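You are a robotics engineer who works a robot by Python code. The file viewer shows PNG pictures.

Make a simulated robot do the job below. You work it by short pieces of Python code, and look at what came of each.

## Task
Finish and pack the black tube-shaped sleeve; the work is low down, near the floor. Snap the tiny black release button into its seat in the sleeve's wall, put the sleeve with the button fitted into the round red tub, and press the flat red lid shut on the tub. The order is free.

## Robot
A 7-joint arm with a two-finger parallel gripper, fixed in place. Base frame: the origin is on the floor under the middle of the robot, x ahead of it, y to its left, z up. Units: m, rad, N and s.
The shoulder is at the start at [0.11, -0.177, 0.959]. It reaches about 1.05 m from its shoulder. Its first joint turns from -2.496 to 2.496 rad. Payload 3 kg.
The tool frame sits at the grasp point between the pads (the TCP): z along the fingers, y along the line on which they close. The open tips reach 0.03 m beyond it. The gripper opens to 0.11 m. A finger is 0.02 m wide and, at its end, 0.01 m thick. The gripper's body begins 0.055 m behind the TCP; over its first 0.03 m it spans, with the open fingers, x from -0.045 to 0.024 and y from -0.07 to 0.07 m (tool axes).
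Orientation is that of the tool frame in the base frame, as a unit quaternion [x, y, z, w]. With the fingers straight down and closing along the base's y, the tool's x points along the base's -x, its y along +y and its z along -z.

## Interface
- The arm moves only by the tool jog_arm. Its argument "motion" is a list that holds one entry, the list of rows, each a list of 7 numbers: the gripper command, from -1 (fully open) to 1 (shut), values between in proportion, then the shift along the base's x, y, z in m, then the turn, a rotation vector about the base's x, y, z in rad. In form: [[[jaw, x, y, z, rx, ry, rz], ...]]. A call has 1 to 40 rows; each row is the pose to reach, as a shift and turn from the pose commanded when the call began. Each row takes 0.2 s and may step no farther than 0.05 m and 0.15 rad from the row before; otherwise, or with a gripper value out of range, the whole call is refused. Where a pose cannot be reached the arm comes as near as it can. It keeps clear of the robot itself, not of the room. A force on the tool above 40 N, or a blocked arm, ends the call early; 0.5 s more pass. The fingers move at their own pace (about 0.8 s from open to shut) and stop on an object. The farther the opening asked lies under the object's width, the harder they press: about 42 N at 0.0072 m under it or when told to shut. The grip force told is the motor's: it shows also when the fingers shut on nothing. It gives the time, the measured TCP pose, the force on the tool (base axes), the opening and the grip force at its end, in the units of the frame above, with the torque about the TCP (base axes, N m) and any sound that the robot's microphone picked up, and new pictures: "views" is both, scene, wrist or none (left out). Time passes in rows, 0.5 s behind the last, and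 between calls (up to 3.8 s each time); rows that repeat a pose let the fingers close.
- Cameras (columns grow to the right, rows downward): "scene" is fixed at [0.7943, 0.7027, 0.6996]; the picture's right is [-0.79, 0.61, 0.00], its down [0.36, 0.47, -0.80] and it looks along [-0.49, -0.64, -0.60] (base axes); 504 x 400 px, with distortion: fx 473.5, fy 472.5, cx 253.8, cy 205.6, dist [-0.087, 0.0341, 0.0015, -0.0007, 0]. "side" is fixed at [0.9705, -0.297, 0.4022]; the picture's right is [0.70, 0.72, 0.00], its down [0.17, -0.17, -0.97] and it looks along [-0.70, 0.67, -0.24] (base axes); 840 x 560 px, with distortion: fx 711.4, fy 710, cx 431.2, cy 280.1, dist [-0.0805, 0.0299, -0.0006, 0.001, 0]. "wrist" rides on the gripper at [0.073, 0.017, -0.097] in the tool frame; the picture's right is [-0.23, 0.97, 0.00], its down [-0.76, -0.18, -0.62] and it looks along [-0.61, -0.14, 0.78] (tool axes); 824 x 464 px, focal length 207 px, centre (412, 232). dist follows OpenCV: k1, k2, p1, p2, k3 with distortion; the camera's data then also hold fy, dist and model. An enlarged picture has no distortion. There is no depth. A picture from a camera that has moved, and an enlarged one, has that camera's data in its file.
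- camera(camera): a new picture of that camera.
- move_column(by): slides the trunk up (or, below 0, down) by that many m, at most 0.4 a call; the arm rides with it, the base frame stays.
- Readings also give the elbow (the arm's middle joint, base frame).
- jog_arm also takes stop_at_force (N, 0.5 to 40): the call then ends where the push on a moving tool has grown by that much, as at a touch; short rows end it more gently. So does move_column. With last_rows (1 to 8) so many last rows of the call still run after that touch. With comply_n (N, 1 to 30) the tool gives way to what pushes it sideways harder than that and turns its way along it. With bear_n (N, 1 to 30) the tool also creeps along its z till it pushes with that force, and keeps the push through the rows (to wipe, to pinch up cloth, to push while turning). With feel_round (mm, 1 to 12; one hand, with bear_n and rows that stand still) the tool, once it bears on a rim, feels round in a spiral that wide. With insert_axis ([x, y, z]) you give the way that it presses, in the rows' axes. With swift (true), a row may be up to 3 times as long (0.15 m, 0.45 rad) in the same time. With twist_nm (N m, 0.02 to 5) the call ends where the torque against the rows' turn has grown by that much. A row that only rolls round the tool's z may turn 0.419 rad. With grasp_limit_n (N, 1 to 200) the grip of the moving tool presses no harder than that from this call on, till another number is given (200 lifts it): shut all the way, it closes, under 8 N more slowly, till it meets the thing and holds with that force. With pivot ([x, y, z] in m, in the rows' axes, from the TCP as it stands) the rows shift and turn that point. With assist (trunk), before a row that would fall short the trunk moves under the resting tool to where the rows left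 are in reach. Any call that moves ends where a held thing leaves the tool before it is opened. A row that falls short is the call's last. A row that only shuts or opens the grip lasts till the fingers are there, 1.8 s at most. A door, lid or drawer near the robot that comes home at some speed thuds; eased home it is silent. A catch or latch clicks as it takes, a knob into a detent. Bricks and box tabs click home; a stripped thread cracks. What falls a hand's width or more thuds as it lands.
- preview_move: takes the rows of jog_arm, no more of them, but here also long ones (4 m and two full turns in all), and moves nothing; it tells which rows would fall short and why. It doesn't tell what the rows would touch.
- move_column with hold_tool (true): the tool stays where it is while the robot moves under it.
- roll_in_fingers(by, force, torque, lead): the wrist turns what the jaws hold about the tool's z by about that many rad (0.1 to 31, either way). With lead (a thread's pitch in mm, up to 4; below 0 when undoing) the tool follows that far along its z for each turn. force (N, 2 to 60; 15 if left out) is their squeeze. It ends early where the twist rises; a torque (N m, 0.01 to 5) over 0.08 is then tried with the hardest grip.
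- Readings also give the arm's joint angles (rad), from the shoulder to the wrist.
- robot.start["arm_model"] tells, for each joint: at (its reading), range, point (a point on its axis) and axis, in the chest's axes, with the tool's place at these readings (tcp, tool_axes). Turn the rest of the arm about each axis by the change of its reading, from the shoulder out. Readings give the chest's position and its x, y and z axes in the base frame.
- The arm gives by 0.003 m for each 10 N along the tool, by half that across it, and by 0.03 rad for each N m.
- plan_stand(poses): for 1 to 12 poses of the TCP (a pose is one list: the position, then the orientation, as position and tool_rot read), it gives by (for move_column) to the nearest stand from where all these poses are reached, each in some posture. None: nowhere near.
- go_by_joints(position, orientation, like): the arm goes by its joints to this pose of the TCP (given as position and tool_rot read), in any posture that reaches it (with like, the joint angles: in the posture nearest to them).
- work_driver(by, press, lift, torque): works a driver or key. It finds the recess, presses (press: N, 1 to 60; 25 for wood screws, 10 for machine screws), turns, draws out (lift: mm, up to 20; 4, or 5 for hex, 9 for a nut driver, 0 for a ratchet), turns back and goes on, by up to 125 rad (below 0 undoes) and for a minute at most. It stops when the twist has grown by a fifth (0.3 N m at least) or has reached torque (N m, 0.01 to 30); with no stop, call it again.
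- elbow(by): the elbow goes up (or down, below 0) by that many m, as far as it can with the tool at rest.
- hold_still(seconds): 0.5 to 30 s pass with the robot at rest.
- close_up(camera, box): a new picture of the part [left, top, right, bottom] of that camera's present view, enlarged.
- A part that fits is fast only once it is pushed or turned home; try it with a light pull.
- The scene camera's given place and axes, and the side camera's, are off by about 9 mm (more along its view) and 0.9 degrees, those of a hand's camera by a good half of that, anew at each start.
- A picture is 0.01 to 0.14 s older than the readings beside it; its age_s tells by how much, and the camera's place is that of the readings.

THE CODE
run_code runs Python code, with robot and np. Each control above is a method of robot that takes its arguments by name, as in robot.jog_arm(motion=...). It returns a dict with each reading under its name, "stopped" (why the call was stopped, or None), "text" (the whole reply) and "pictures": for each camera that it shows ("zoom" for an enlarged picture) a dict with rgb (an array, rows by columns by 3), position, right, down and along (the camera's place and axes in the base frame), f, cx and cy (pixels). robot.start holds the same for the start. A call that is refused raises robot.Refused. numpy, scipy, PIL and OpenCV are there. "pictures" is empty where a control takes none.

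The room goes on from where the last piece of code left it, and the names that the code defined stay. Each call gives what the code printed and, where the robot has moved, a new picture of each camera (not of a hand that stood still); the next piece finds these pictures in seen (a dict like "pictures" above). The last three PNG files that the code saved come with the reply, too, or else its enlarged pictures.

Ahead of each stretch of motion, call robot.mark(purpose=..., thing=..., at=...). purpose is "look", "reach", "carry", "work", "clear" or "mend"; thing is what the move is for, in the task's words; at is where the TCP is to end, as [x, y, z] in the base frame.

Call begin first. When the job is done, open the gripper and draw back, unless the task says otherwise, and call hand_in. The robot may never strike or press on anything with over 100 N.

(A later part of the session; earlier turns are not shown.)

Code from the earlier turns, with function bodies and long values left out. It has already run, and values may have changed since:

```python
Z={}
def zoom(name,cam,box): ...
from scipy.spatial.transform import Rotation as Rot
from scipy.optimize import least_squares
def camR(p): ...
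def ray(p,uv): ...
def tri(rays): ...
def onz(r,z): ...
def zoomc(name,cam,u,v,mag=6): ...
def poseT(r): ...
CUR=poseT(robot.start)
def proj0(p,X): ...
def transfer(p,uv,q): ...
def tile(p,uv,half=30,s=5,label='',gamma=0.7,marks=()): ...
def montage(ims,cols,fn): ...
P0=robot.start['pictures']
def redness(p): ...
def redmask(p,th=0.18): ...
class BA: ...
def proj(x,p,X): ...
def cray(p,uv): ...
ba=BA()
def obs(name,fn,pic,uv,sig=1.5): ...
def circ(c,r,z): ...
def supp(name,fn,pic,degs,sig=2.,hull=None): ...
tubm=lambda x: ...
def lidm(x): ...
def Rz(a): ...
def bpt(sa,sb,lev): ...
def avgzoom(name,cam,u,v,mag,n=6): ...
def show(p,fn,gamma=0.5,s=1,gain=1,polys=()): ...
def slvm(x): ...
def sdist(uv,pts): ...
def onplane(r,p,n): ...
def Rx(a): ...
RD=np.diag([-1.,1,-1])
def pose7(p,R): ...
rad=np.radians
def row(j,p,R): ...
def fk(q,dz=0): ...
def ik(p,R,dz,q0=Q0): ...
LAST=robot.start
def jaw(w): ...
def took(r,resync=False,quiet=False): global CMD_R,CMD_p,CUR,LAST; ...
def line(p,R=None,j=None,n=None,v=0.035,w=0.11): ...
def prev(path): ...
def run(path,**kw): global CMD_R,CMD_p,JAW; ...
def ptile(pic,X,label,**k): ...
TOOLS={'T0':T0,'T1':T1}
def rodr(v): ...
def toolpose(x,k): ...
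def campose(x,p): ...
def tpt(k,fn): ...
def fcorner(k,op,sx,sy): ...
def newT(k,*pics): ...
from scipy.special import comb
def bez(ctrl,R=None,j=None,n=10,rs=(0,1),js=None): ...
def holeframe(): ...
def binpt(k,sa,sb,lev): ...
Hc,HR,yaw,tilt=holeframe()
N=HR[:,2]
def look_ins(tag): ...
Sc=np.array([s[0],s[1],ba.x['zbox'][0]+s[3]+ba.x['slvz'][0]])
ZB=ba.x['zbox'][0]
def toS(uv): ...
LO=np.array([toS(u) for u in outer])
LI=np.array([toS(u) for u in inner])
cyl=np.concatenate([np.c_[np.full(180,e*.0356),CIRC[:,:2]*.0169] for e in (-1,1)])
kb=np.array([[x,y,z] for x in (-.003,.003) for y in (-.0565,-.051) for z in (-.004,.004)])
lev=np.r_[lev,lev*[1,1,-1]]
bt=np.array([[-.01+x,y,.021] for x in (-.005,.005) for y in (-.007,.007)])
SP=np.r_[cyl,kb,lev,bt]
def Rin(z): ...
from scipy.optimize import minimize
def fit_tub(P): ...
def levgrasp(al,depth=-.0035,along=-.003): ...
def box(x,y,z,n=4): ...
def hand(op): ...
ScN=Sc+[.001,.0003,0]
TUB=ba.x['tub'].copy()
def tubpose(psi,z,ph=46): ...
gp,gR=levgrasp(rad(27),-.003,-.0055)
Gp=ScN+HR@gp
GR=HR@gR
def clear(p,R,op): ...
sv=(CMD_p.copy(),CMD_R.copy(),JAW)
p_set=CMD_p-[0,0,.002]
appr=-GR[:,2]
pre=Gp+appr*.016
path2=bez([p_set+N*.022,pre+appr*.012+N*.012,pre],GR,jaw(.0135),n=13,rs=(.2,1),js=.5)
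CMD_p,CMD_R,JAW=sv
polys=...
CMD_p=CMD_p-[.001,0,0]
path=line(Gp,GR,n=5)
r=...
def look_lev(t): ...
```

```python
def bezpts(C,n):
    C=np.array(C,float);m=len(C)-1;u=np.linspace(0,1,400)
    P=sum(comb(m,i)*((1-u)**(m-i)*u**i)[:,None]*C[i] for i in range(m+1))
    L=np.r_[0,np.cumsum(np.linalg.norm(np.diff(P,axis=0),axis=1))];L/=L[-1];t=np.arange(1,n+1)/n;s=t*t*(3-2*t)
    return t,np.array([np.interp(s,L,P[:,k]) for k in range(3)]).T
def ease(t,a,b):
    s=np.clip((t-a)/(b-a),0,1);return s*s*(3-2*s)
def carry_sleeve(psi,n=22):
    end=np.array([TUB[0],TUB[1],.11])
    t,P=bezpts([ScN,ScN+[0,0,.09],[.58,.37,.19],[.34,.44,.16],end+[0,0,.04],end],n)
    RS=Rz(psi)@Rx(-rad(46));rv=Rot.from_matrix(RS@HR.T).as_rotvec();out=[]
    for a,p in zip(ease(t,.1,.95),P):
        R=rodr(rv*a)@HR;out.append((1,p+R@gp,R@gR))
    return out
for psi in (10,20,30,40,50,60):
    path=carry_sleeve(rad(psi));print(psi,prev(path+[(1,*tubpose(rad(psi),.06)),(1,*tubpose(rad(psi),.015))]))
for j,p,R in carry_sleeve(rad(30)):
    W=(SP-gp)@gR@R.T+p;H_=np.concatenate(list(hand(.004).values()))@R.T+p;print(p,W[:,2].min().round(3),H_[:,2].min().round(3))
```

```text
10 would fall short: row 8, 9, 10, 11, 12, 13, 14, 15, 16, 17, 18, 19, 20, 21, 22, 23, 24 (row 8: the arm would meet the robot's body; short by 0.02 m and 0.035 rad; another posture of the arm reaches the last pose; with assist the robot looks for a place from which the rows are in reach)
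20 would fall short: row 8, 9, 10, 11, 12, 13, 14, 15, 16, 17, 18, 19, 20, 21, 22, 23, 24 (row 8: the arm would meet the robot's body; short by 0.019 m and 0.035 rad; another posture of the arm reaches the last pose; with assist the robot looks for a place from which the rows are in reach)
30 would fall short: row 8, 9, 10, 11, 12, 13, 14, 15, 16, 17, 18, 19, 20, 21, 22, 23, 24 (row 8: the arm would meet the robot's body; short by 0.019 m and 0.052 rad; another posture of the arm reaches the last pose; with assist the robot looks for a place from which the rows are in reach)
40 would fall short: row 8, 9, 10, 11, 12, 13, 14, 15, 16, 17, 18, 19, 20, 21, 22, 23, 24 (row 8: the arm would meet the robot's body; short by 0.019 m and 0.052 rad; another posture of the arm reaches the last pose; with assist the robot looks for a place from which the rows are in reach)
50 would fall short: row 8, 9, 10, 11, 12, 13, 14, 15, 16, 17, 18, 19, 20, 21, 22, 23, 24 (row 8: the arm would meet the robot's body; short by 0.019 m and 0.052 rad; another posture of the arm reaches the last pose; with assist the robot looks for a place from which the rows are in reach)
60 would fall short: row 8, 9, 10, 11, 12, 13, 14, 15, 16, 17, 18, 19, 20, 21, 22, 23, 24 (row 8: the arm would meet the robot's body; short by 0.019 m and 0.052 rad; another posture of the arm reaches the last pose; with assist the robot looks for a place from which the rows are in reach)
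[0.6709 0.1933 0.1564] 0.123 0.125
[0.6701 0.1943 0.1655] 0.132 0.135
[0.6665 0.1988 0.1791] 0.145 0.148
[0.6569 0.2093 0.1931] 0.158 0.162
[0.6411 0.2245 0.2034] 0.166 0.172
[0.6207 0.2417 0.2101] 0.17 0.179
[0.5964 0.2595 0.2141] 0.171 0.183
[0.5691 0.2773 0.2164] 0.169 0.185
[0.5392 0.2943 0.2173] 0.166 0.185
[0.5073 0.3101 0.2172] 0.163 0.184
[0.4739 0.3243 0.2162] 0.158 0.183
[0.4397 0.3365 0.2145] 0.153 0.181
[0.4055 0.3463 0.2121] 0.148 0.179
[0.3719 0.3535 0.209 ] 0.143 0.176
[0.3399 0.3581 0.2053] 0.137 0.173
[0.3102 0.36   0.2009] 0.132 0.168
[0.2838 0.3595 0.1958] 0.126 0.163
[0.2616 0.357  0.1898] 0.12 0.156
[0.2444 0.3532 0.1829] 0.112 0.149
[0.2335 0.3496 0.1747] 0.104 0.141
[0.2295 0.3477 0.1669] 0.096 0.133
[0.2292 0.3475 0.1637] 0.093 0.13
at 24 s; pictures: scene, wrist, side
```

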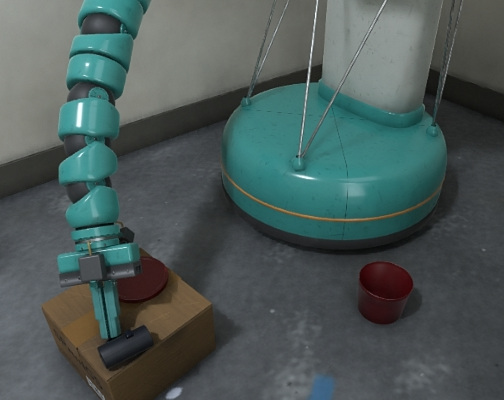

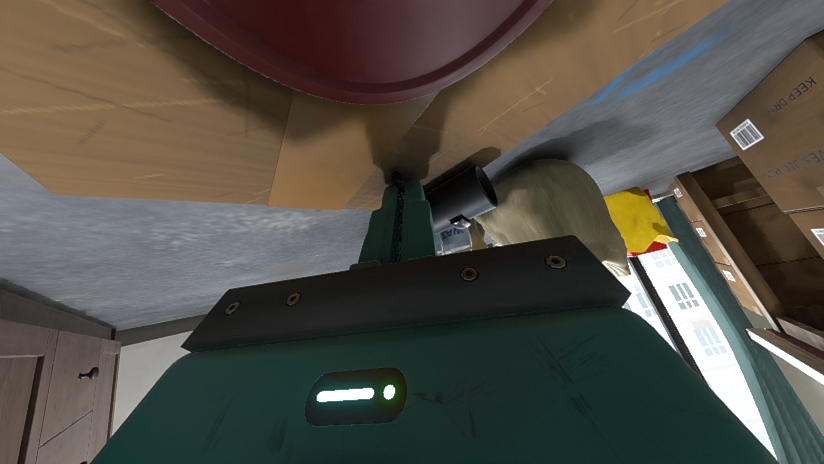

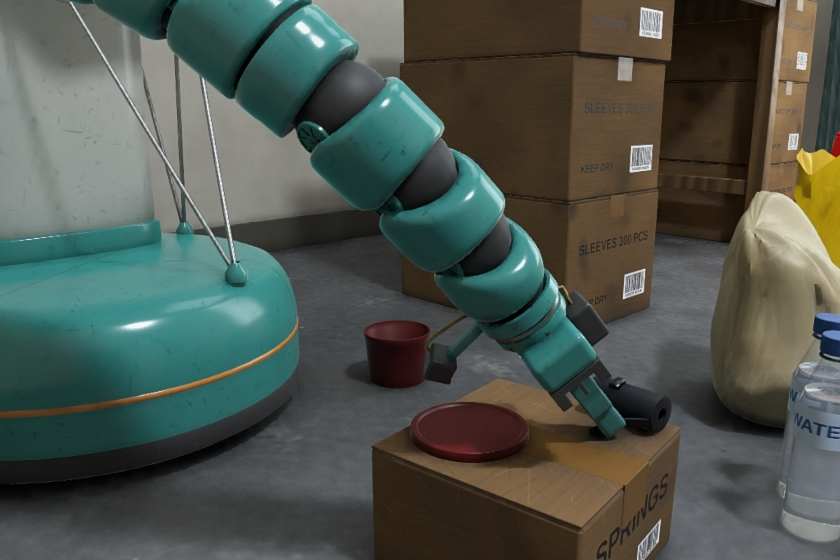

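```python
def carry_sleeve(psi,n=22,r=(.05,.5),y=(.3,.95),bulge=0):
    end=np.array([TUB[0],TUB[1],.11])
    t,P=bezpts([ScN,ScN+[0,0,.09],[.58+bulge,.37+bulge,.18],[.34,.44+bulge,.15],end+[0,0,.04],end],n)
    out=[]
    for a,b,p in zip(ease(t,*r),ease(t,*y),P):
        R=Rz(yaw+(psi-yaw)*b)@Rx(tilt+(-rad(46)-tilt)*a);out.append((1,p+R@gp,R@gR))
    return out
for r_ in ((.05,.65),(.03,.55),(.03,.45)):
  for psi in (20,35,50,65):
    path=carry_sleeve(rad(psi),n=24,r=r_);print(r_,psi,round(max(np.linalg.norm(Rot.from_matrix(a[2]@b[2].T).as_rotvec()) for a,b in zip(path,path[1:])),3),prev(path+[(1,*tubpose(rad(psi),.06)),(1,*tubpose(rad(psi),.015))])[:200])
```

```text
(0.05, 0.65) 20 0.108 every row is in reach
(0.05, 0.65) 35 0.11 every row is in reach
(0.05, 0.65) 50 0.114 every row is in reach
(0.05, 0.65) 65 0.125 every row is in reach
(0.03, 0.55) 20 0.123 every row is in reach
(0.03, 0.55) 35 0.123 every row is in reach
(0.03, 0.55) 50 0.123 every row is in reach
(0.03, 0.55) 65 0.124 every row is in reach
(0.03, 0.45) 20 0.153 would fall short: row 9, 10, 11, 12 (row 9: the arm can't take that pose from this posture; short by 0.004 m and 0.017 rad; another posture of the arm reaches the last pose; with assist the robot look
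(0.03, 0.45) 35 0.153 would fall short: row 10, 11 (row 10: the arm can't take that pose from this posture; short by 0.031 m and 0.087 rad; another posture of the arm reaches the last pose; with assist the robot looks for 
(0.03, 0.45) 50 0.153 would fall short: row 10, 11, 16 (row 10: the arm can't take that pose from this posture; short by 0.032 m and 0.087 rad; another posture of the arm reaches the last pose; with assist the robot looks 
(0.03, 0.45) 65 0.153 would fall short: row 10, 11 (row 10: the arm can't take that pose from this posture; short by 0.032 m and 0.087 rad; another posture of the arm reaches the last pose; with assist the robot looks for
at 24 s; pictures: scene, wrist, side
```

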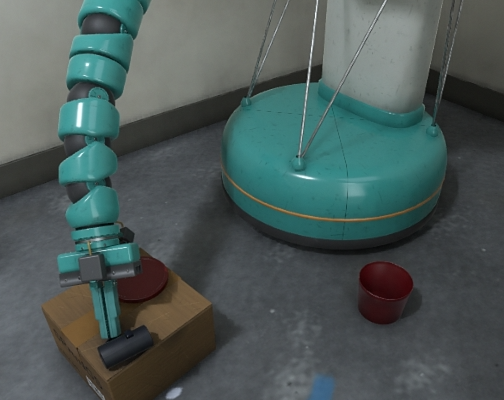

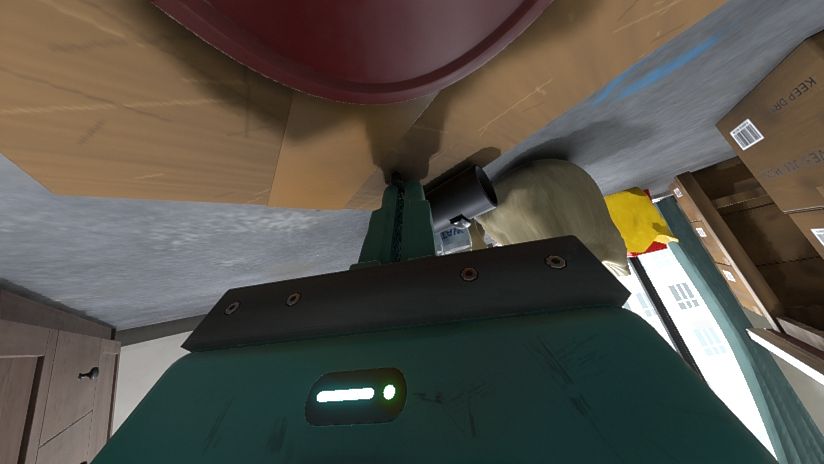

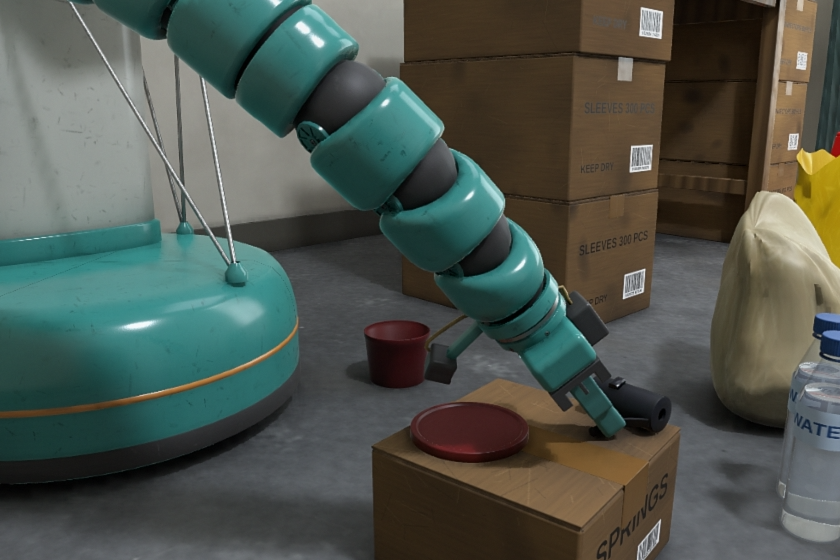

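```python
obst=[onz(ray(P0['side'],uv),0) for uv in ((565,338),(402,293),(745,420),(800,540))];print(obst)
PSI=rad(40)
path=carry_sleeve(PSI,n=24,r=(.05,.62));t=prev(path+[(1,*tubpose(PSI,.06)),(1,*tubpose(PSI,.015))]);print(t)
if 'every' in t and obst[0][1]>.55 and obst[1][1]>.55:
    robot.mark(purpose='carry',thing='black tube-shaped sleeve',at=list(tubpose(PSI,.0185)[0]))
    r=run(path)
    zoomc('t1_side','side',397,335,mag=4.5);zoomc('t1_wrist','wrist',420,185,mag=3);zoomc('t1_scene','scene',388,278,mag=4)
    newT('T5','t1_wrist')
    toW=lambda P:(P-gp)@gR@CUR[:3,:3].T+CUR[:3,3]
    polys=[toW(P) for P in (cyl[:180],cyl[180:],LO,LI)]+[circ(TUB,TUB[2],TUB[3])]
    show(Z['t1_side'],'m1.png',.55,s=1.5,polys=polys);show(Z['t1_wrist'],'m2.png',.5,s=2,polys=polys);show(Z['t1_scene'],'m3.png',.55,s=2,polys=polys)
```

```text
[array([0.2835, 0.6948, 0.    ]), array([-0.1421,  0.6917,  0.    ]), array([0.6492, 0.587 , 0.    ]), array([0.7986, 0.3592, 0.    ])]
every row is in reach
t: 26.4
position: [0.5859, 0.2754, 0.2208]
tool_rot: [-0.485, 0.864, 0.0, 0.138]
wrist_force: [0.4, -0.3, 1.1]
wrist_torque: [0.02, -0.01, -0.01]
opening: 0.0
gripper_force: 32.2
joint angles: [-0.258, 0.644, -0.45, -0.241, 0.201, -0.208, -0.019]
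elbow: [0.4263, 0.1263, 0.5968]
joints allow a turn about the tool's z of: [2.967, -3.142]
trunk travel left (down, up): [-0.047, 0.843]
chest position: [0.0011, 0.0004, 0.6544]
chest axes: [[1.0, 0.0001, -0.0018], [-0.0001, 1.0, -0.0001], [0.0018, 0.0001, 1.0]]
stopped in row 8: the held thing left the tool; the commanded pose is now the measured one
at 26 s; pictures: scene, wrist, side, m1.png, m2.png, m3.png
```

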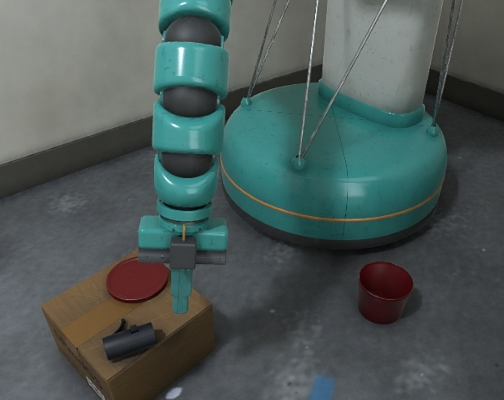

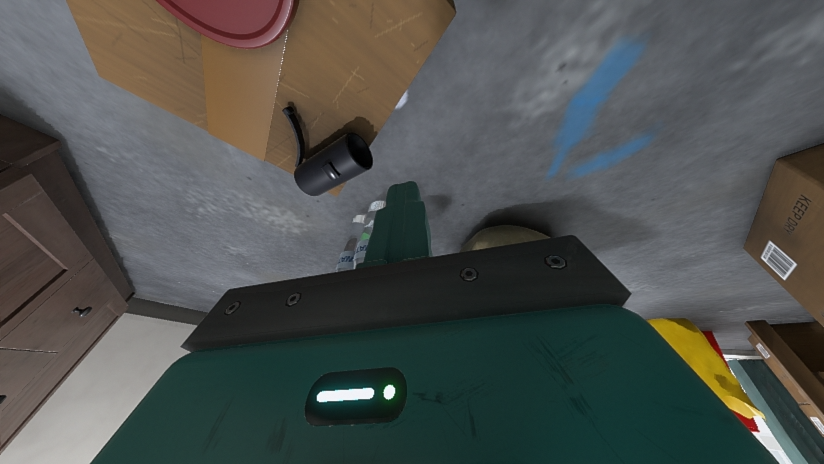

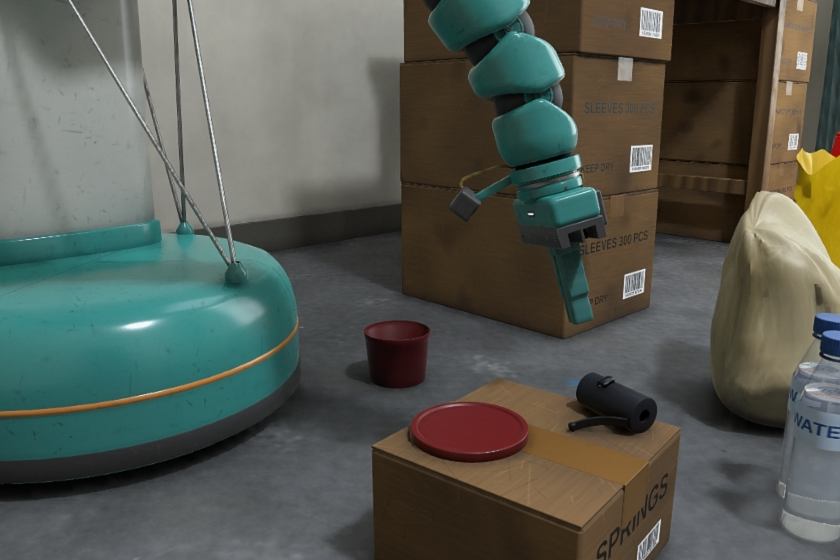

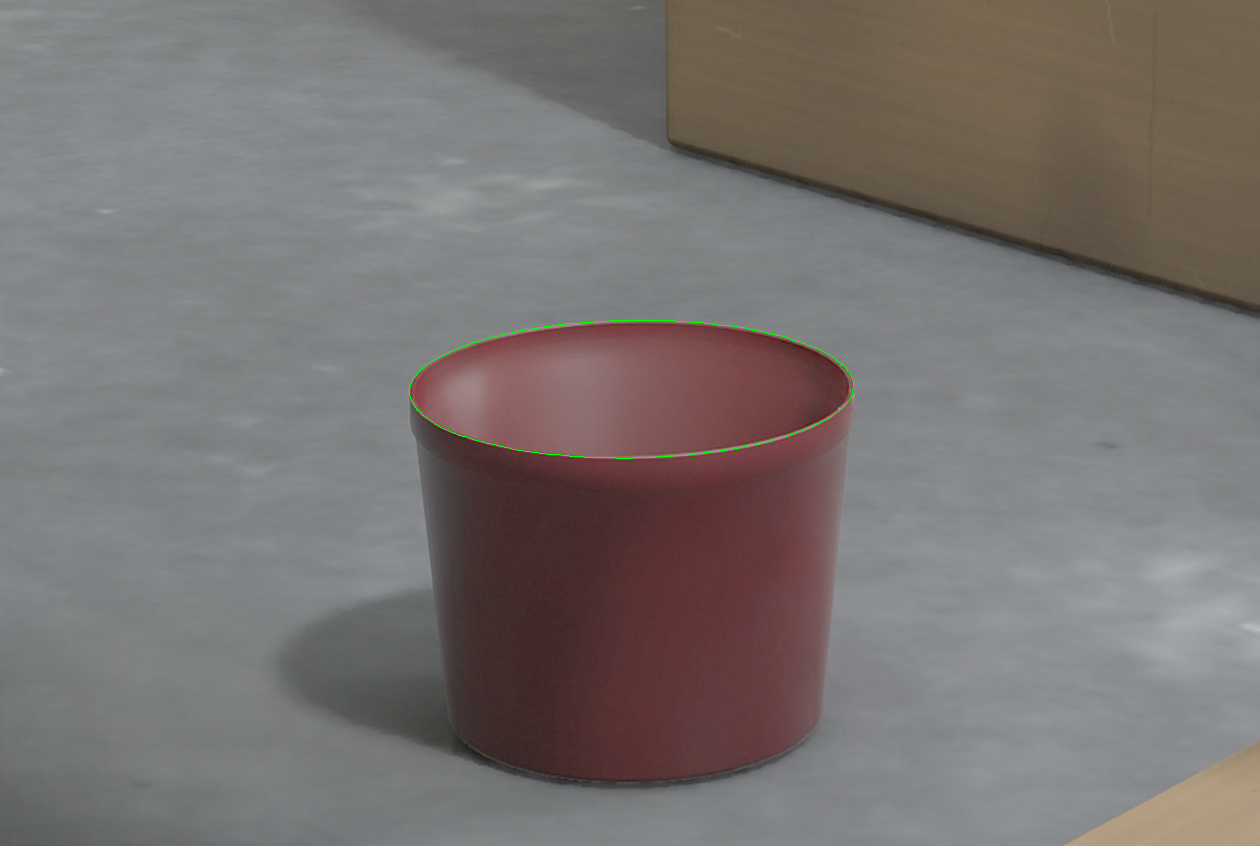

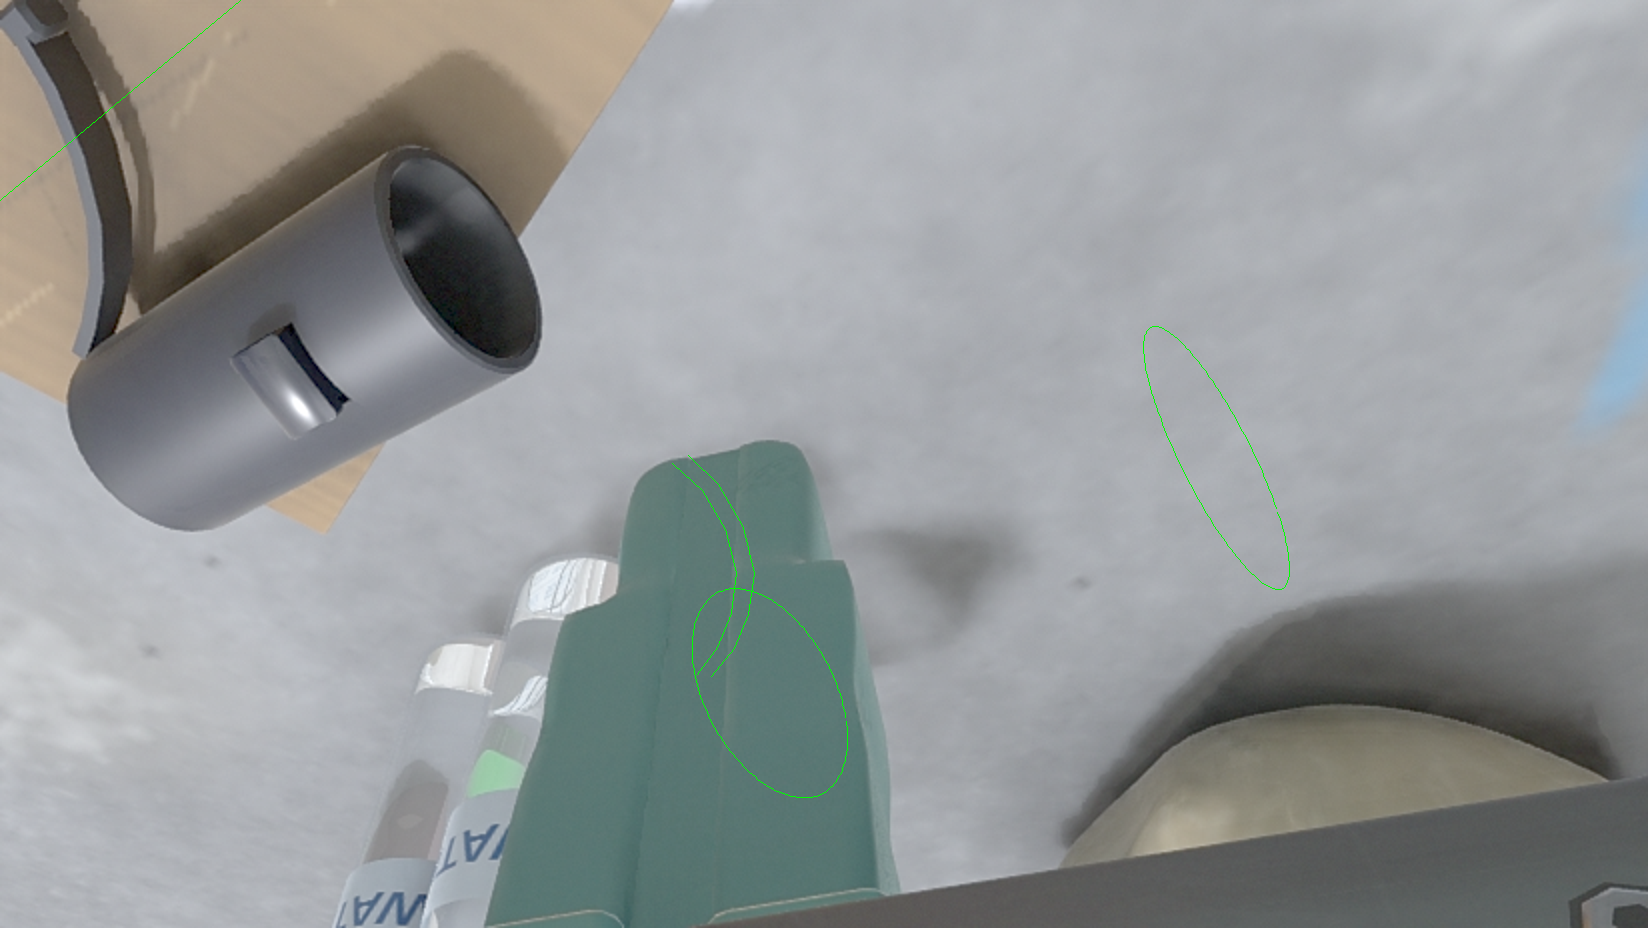

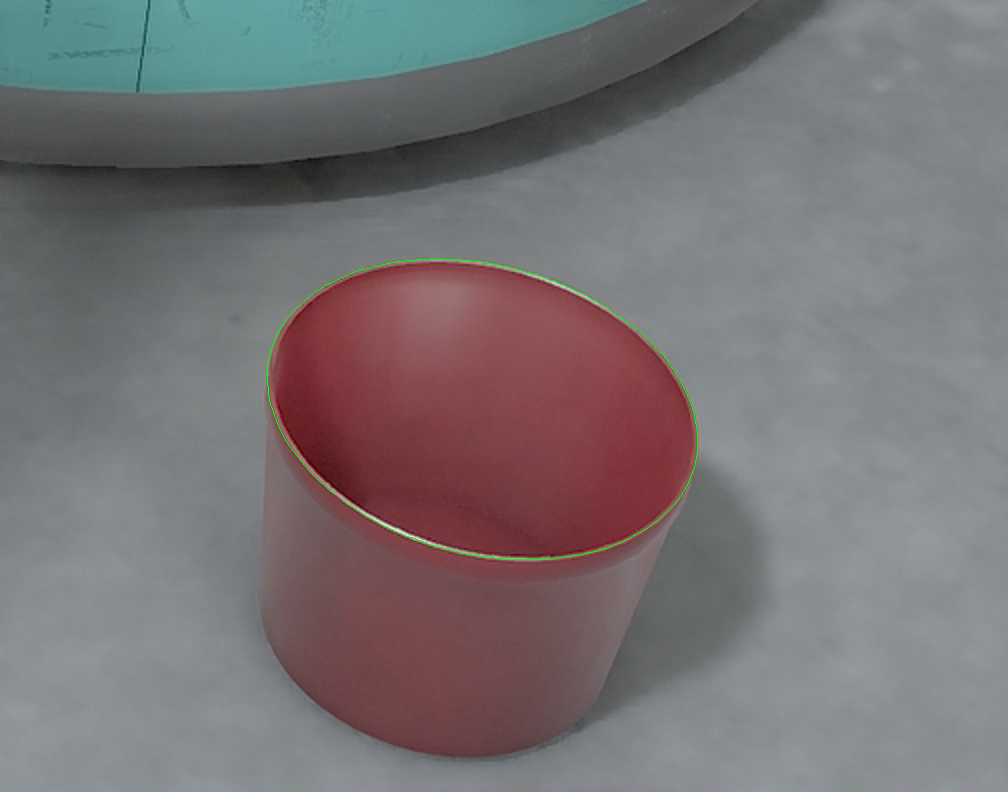

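```python
zoomc('s2_side','side',612,403,mag=7);zoomc('s2_wrist','wrist',330,148,mag=4);zoomc('s2_scene','scene',130,340,mag=7)
Z['s2_wrist']['tk']='T5'
show(Z['s2_side'],'m1.png',.55);show(Z['s2_wrist'],'m2.png',.5,s=2);show(Z['s2_scene'],'m3.png',.55,s=2)
```

```text
at 26 s; pictures: m1.png, m2.png, m3.png
```

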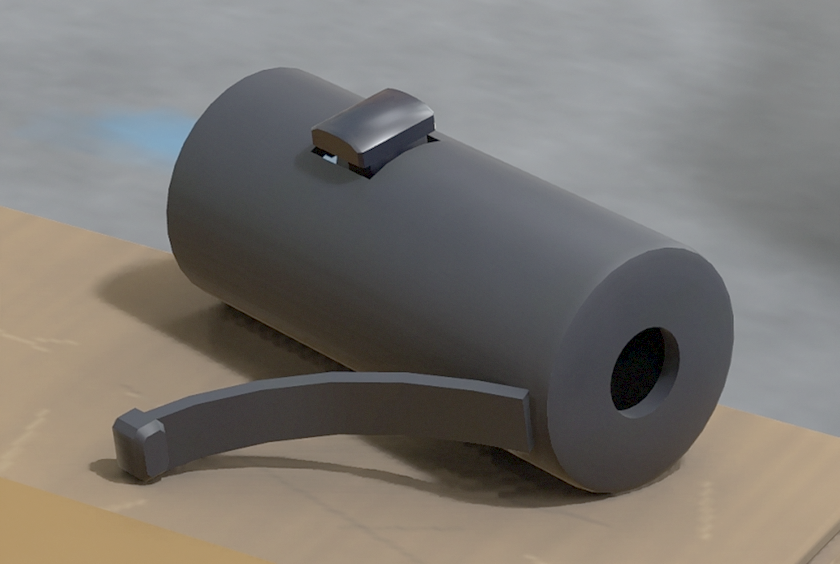

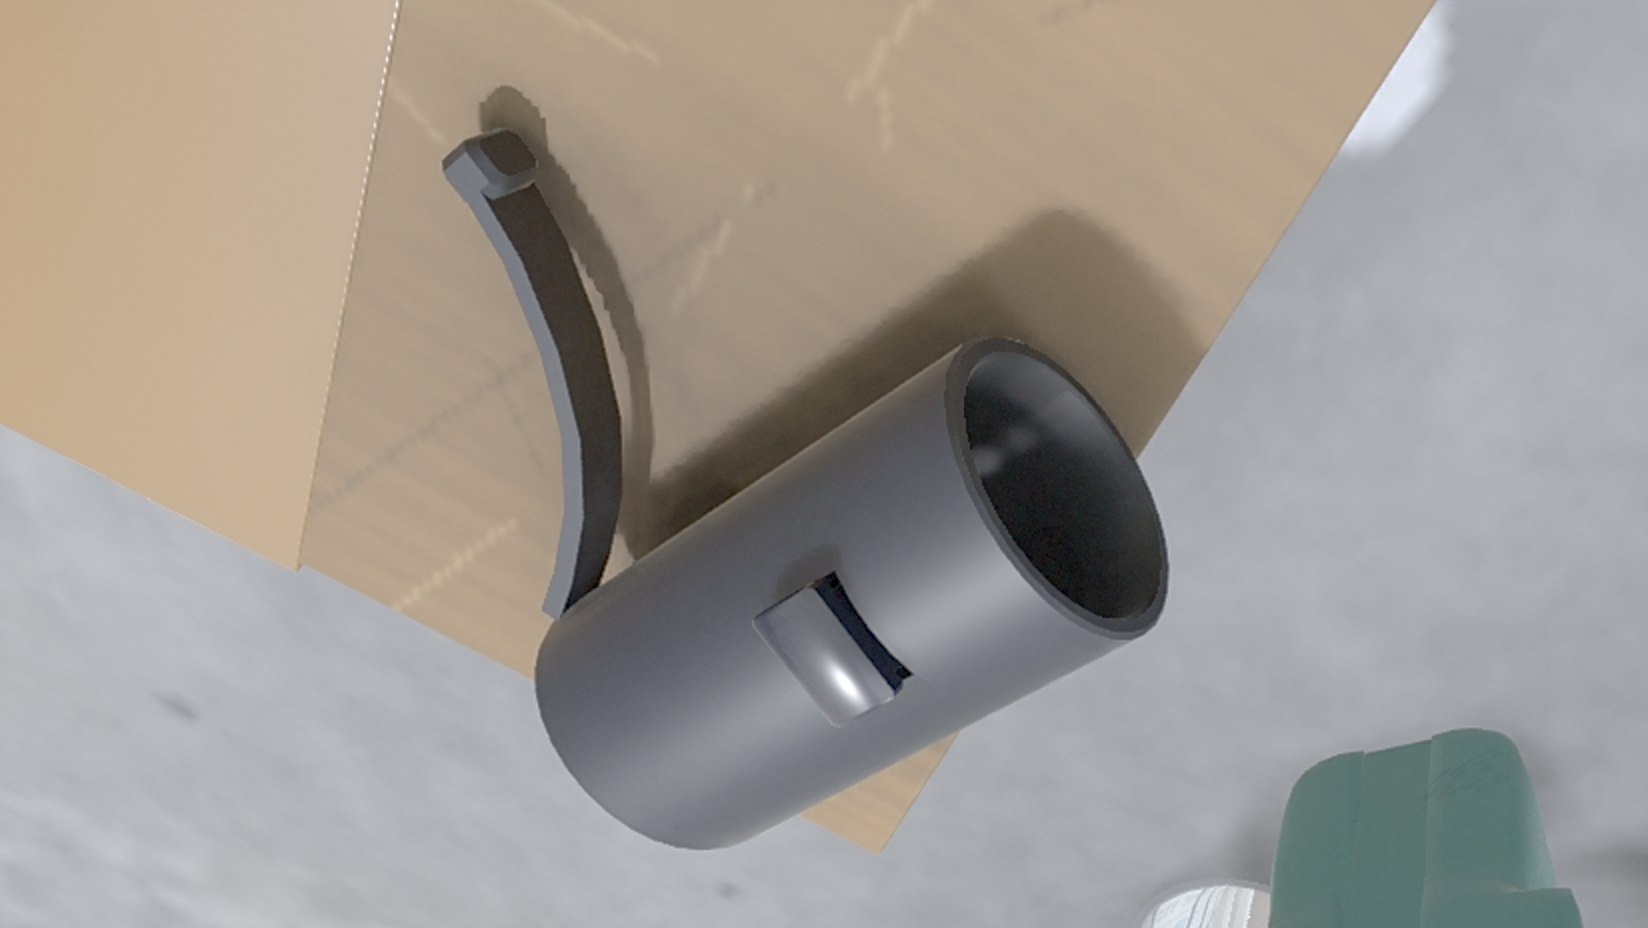

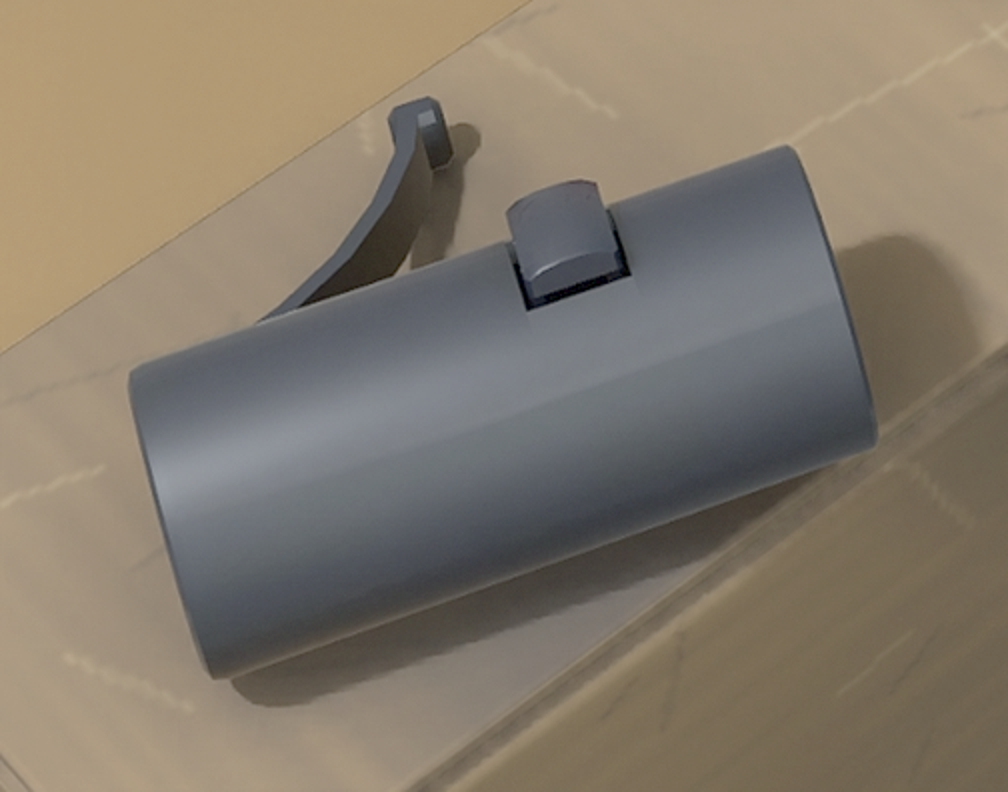

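```python
HS=(np.array([ba.x['h%d'%i] for i in range(4)])-Sc)@HR;KT=np.array([.0004,-.0535,.004])
h2_=lambda uv:np.array(uv)/2-.25
ob=[('s2_side',HS[0],(311,151)),('s2_side',HS[2],(440,140)),('s2_side',HS[3],(370,179)),('s2_scene',HS[1],h2_((632,275))),('s2_scene',HS[2],h2_((527,311))),('s2_side',LO[-1],(529,390)),('s2_side',LI[-1],(522,398)),('s2_side',KT,(135,418)),('s2_scene',KT,h2_((410,113)))]
obw=[('s2_wrist',HS[0],h2_((834,572))),('s2_wrist',HS[1],h2_((913,676))),('s2_wrist',LI[-1],h2_((542,608))),('s2_wrist',LO[0],h2_((481,190)))]
def sp(v): return np.array([v[0],v[1],Sc[2]]),Rz(v[2])@Rx(tilt)
def rs(v,ob):
    c,R=sp(v);return np.concatenate([proj(ba.x,Z[n],c+R@P)[0]-uv for n,P,uv in ob])
o=least_squares(rs,[.66,.23,-.2],args=(ob,),x_scale=.001);print(o.x,o.fun.round(1),rs(o.x,obw).round(1))
ScN,HR2=sp(o.x);yaw2=o.x[2]
# body grip: fingers square to the tube, closing line rolled th from level, pitched ga about the closing line, at x0 along the tube
def bodygrasp(th,ga,x0,over=.004):
    R=Rx(th-tilt)@rodr([0,ga,0])@RD
    return np.array([x0,0,0])-R[:,2]*(.03-over),R
def Rin2(z): return np.minimum(Rin(z)+np.clip((z-.069)*.3,0,.001),.0477)
def wallclear(W):
    r=np.hypot(W[:,0],W[:,1]);a=Rin2(W[:,2])-r;b=W[:,2]-.077
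    return np.minimum(np.where((a>0)&(b>0),np.hypot(a,b),np.maximum(a,b)),W[:,2]-.0005)
SPs=np.r_[cyl[::6],kb,lev,bt]
def handE(op):
    def e(y,z0,z1,x=.01): return np.array([[sx*x,sy*(op/2+y),z] for sx in (-1,1) for sy in (-1,1) for z in np.linspace(z0,z1,14)])
    return np.r_[e(.0095,.004,.03),e(.014,-.04,.004),e(.019,-.055,-.04,.014),box((-.048,.026),(-.06,.06),(-.056,-.055),5)[::15]]
HE=handE(.037)
def inpose(v): return v[:3]/1000,rodr([0,v[4]/50,0])@Rx(-v[3]/50)
def cons(v,th):
    c,R=inpose(v);p,G=bodygrasp(th,v[5]/50,v[6]/1000)
    return np.r_[wallclear(SPs@R.T+c),wallclear((HE@G.T+p)@R.T+c)]*1000-.7
for th in (20,25):
  for be0,ga0 in ((0,0),(15,-10),(-15,10),(40,-20),(-40,20),(75,-35)):
    o=minimize(lambda v:v[2],[0,9,60,10,be0,ga0,-5],method='SLSQP',bounds=[(-30,30),(-30,30),(0,99),(-50,80),(be0-3,be0+3),(-35,35),(-26,-3)],constraints={'type':'ineq','fun':cons,'args':(rad(th),)})
    c,R=inpose(o.x);W=SPs@R.T+c
    print(th,o.success,o.x[:3].round(1),np.degrees(o.x[3:6]/50).round(0),o.x[6].round(1),'zmin,zmax',W[:,2].min().round(4),W[:,2].max().round(4))
```

```text
[ 0.6617  0.2406 -0.2407] [-1.2  0.2  0.5  0.2 -1.   0.3  0.   0.3 -0.5  0.2  0.9  0.1  1.   1.2  0.7 -0.3  2.4 -1.8] [-1.8 -2.2 -1.1 -2.  -2.8 -0.1 -1.   1.8]
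20 True [-0.1  9.9 56.4] [16.  3.  6.] -3.6 zmin,zmax 0.0374 0.0794
20 True [-0.6 10.9 54.2] [15. 21. -2.] -11.0 zmin,zmax 0.0259 0.0825
20 True [ 0.6 11.  55.5] [ 13. -21.  28.] -3.2 zmin,zmax 0.0272 0.0838
20 True [-0.8 14.5 38.9] [-12.  48. -22.] -3.0 zmin,zmax 0.0012 0.0766
20 True [ 1.4 15.1 38.9] [-23. -48.  31.] -3.0 zmin,zmax 0.0012 0.0767
20 True [ 5.6 17.3 37.9] [-48.  86. -40.] -26.0 zmin,zmax 0.0012 0.0746
25 True [ 0.   9.  50.8] [20.  0.  9.] -3.6 zmin,zmax 0.0339 0.074
25 True [-0.6 10.3 50.6] [ 18.  21. -13.] -4.7 zmin,zmax 0.0222 0.079
25 True [ 0.4 10.  51.5] [ 19. -17.  26.] -4.2 zmin,zmax 0.0251 0.0779
25 True [-1.1 14.1 38.4] [ -3.  45. -17.] -3.0 zmin,zmax 0.0012 0.0756
25 True [ 1.5 13.7 40.4] [  1. -42.  32.] -3.0 zmin,zmax 0.0039 0.0768
25 True [ 8.3 16.4 37.6] [-57.  87. -40.] -26.0 zmin,zmax 0.0012 0.074
at 26 s; pictures: none, as the robot has not moved
```

```python
HR=HR2;N=HR[:,2];yaw=yaw2
gp,gR=levgrasp(rad(19),-.003,-.0075);Gp=ScN+HR@gp;GR=HR@gR
print(Gp,clear(Gp,GR,.013))
p,R=tubpose(0,.0185)
for op in (.004,.013):
  for k,P in hand(op).items():
    W=P@R.T+p-[TUB[0],TUB[1],0]; print(op,k,wallclear(W).min())
pre=Gp-GR[:,2]*.016
path=bez([CMD_p+[.03,-.04,0],pre-GR[:,2]*.03+[0,0,.015],pre],GR,jaw(.0135),n=11,rs=(0,.9))
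for j,p,R in path: print(p,clear(p,R,.013))
print(prev(path+[(0,Gp,GR)]))
for r_ in ((.05,.75),(.05,.65)):
 for psi in (20,35,50,65):
    pc=carry_sleeve(rad(psi),n=24,r=r_);print(r_,psi,prev(path+[(0,Gp,GR)]+pc+[(1,*tubpose(rad(psi),.06)),(1,*tubpose(rad(psi),.015))])[:170])
```

```text
[0.6521 0.1908 0.154 ] [ 1.6  3.7 16.4 -3. ]
0.004 fing 0.00509170575293575
0.004 body 0.00158710287030156
0.004 cam 0.07413311068497978
0.013 fing 0.0023377529468202943
0.013 body 0.00158710287030156
0.013 cam 0.07413311068497978
[0.5878 0.2728 0.2208] [67.8 36.4 56.7 45.8]
[0.5928 0.2656 0.2206] [67.8 35.2 51.1 46.9]
[0.5998 0.2546 0.2198] [67.3 33.6 44.  48.1]
[0.608  0.2407 0.218 ] [66.  32.4 37.8 49.1]
[0.6165 0.2252 0.2147] [63.2 32.3 34.1 49. ]
[0.625  0.2094 0.2094] [57.9 33.  32.4 47.1]
[0.633  0.1953 0.2015] [49.7 32.1 27.9 42.4]
[0.6399 0.1855 0.1907] [38.6 28.1 23.7 34.1]
[0.6446 0.1822 0.1791] [26.8 21.9 20.3 23.5]
[0.6469 0.183  0.1707] [18.3 16.2 18.3 15.3]
[0.6476 0.1838 0.1677] [15.3 14.  18.1 12.1]
every row is in reach
(0.05, 0.75) 20 would fall short: row 28, 29, 38 (row 28: the arm can't take that pose from this posture; short by 0.019 m and 0.052 rad; no clear posture reaches the last pose from here
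(0.05, 0.75) 35 every row is in reach
(0.05, 0.75) 50 every row is in reach
(0.05, 0.75) 65 every row is in reach
(0.05, 0.65) 20 would fall short: row 24, 25, 26, 27, 28, 29, 38 (row 24: the arm can't take that pose from this posture; short by 0.015 m and 0.052 rad; no clear posture reaches the las
(0.05, 0.65) 35 would fall short: row 24, 25, 26, 27 (row 24: the arm can't take that pose from this posture; short by 0.008 m and 0.035 rad; another posture of the arm reaches the last 
(0.05, 0.65) 50 would fall short: row 25, 26, 27 (row 25: the arm can't take that pose from this posture; short by 0.032 m and 0.122 rad; another posture of the arm reaches the last pose
(0.05, 0.65) 65 every row is in reach
at 26 s; pictures: scene, wrist, side
```

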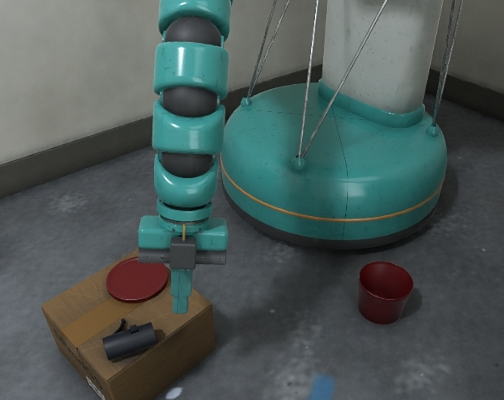

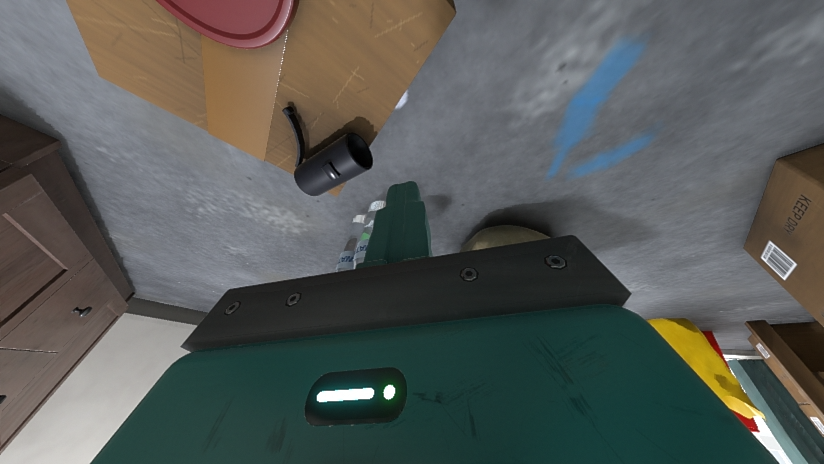

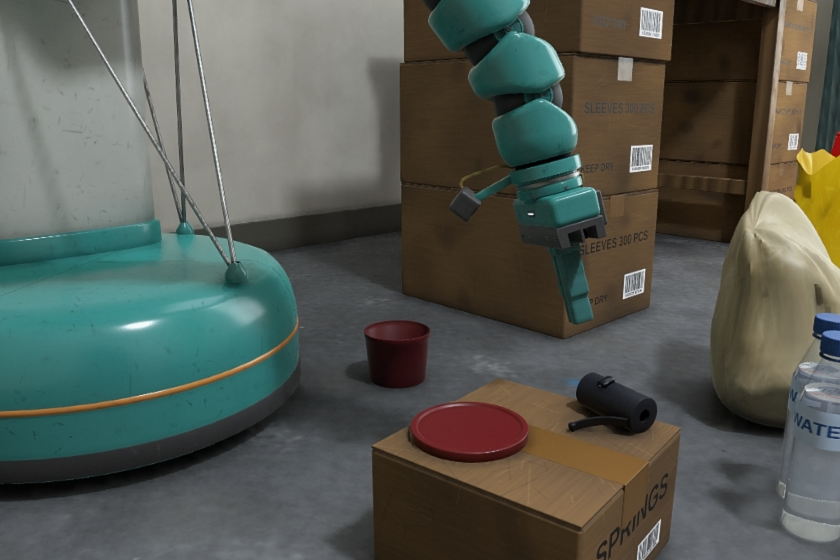

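```python
gp,gR=levgrasp(rad(21),-.003,-.007);Gp=ScN+HR@gp;GR=HR@gR;print(clear(Gp,GR,.013))
pre=Gp-GR[:,2]*.016
robot.mark(purpose='mend',thing='black tube-shaped sleeve',at=list(Gp))
r=run(bez([CMD_p+[.03,-.04,0],pre-GR[:,2]*.03+[0,0,.015],pre],GR,jaw(.0135),n=11,rs=(0,.9)),grasp_limit_n=200)
polys=[P@HR.T+ScN for P in (cyl[:180],cyl[180:],LO,LI)]
def pads(T,op): return [np.array([[.0098,s*(op/2+.0008),.02],[.0098,s*(op/2+.0008),.03],[-.0098,s*(op/2+.0008),.03],[-.0098,s*(op/2+.0008),.02]])@T[:3,:3].T+T[:3,3] for s in (-1,1)]
def look_lev(t):
    zoomc(t+'_side','side',608,402,mag=6);zoomc(t+'_wrist','wrist',430,205,mag=4);zoomc(t+'_scene','scene',128,338,mag=7)
    TOOLS[t]=CUR.copy();Z[t+'_wrist']['tk']=t;pl=polys+pads(CUR,LAST['opening'])
    show(Z[t+'_side'],'m1.png',.55,s=1.5,polys=pl);show(Z[t+'_wrist'],'m2.png',.5,s=1.5,polys=pl);show(Z[t+'_scene'],'m3.png',.55,s=2,polys=pl)
look_lev('l3');print(pre)
```

```text
[ 1.7  3.6 16.3 -3. ]
t: 32.5
position: [0.6481, 0.182, 0.1671]
tool_rot: [-0.356, 0.89, 0.162, 0.236]
wrist_force: [-0.5, 0.2, 0.8]
wrist_torque: [-0.03, 0.03, 0.01]
opening: 0.0142
gripper_force: 0.0
joint angles: [0.199, 0.148, -0.536, 0.269, -0.546, -0.438, -0.536]
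elbow: [0.3678, 0.0126, 0.3637]
joints allow a turn about the tool's z of: [3.491, -1.047]
trunk travel left (down, up): [-0.047, 0.843]
chest position: [0.0005, -0.0004, 0.6561]
chest axes: [[1.0, 0.0003, -0.0015], [-0.0003, 1.0, 0.0007], [0.0015, -0.0007, 1.0]]
[0.6468 0.1831 0.1672]
at 32 s; pictures: scene, wrist, side, m1.png, m2.png, m3.png
```

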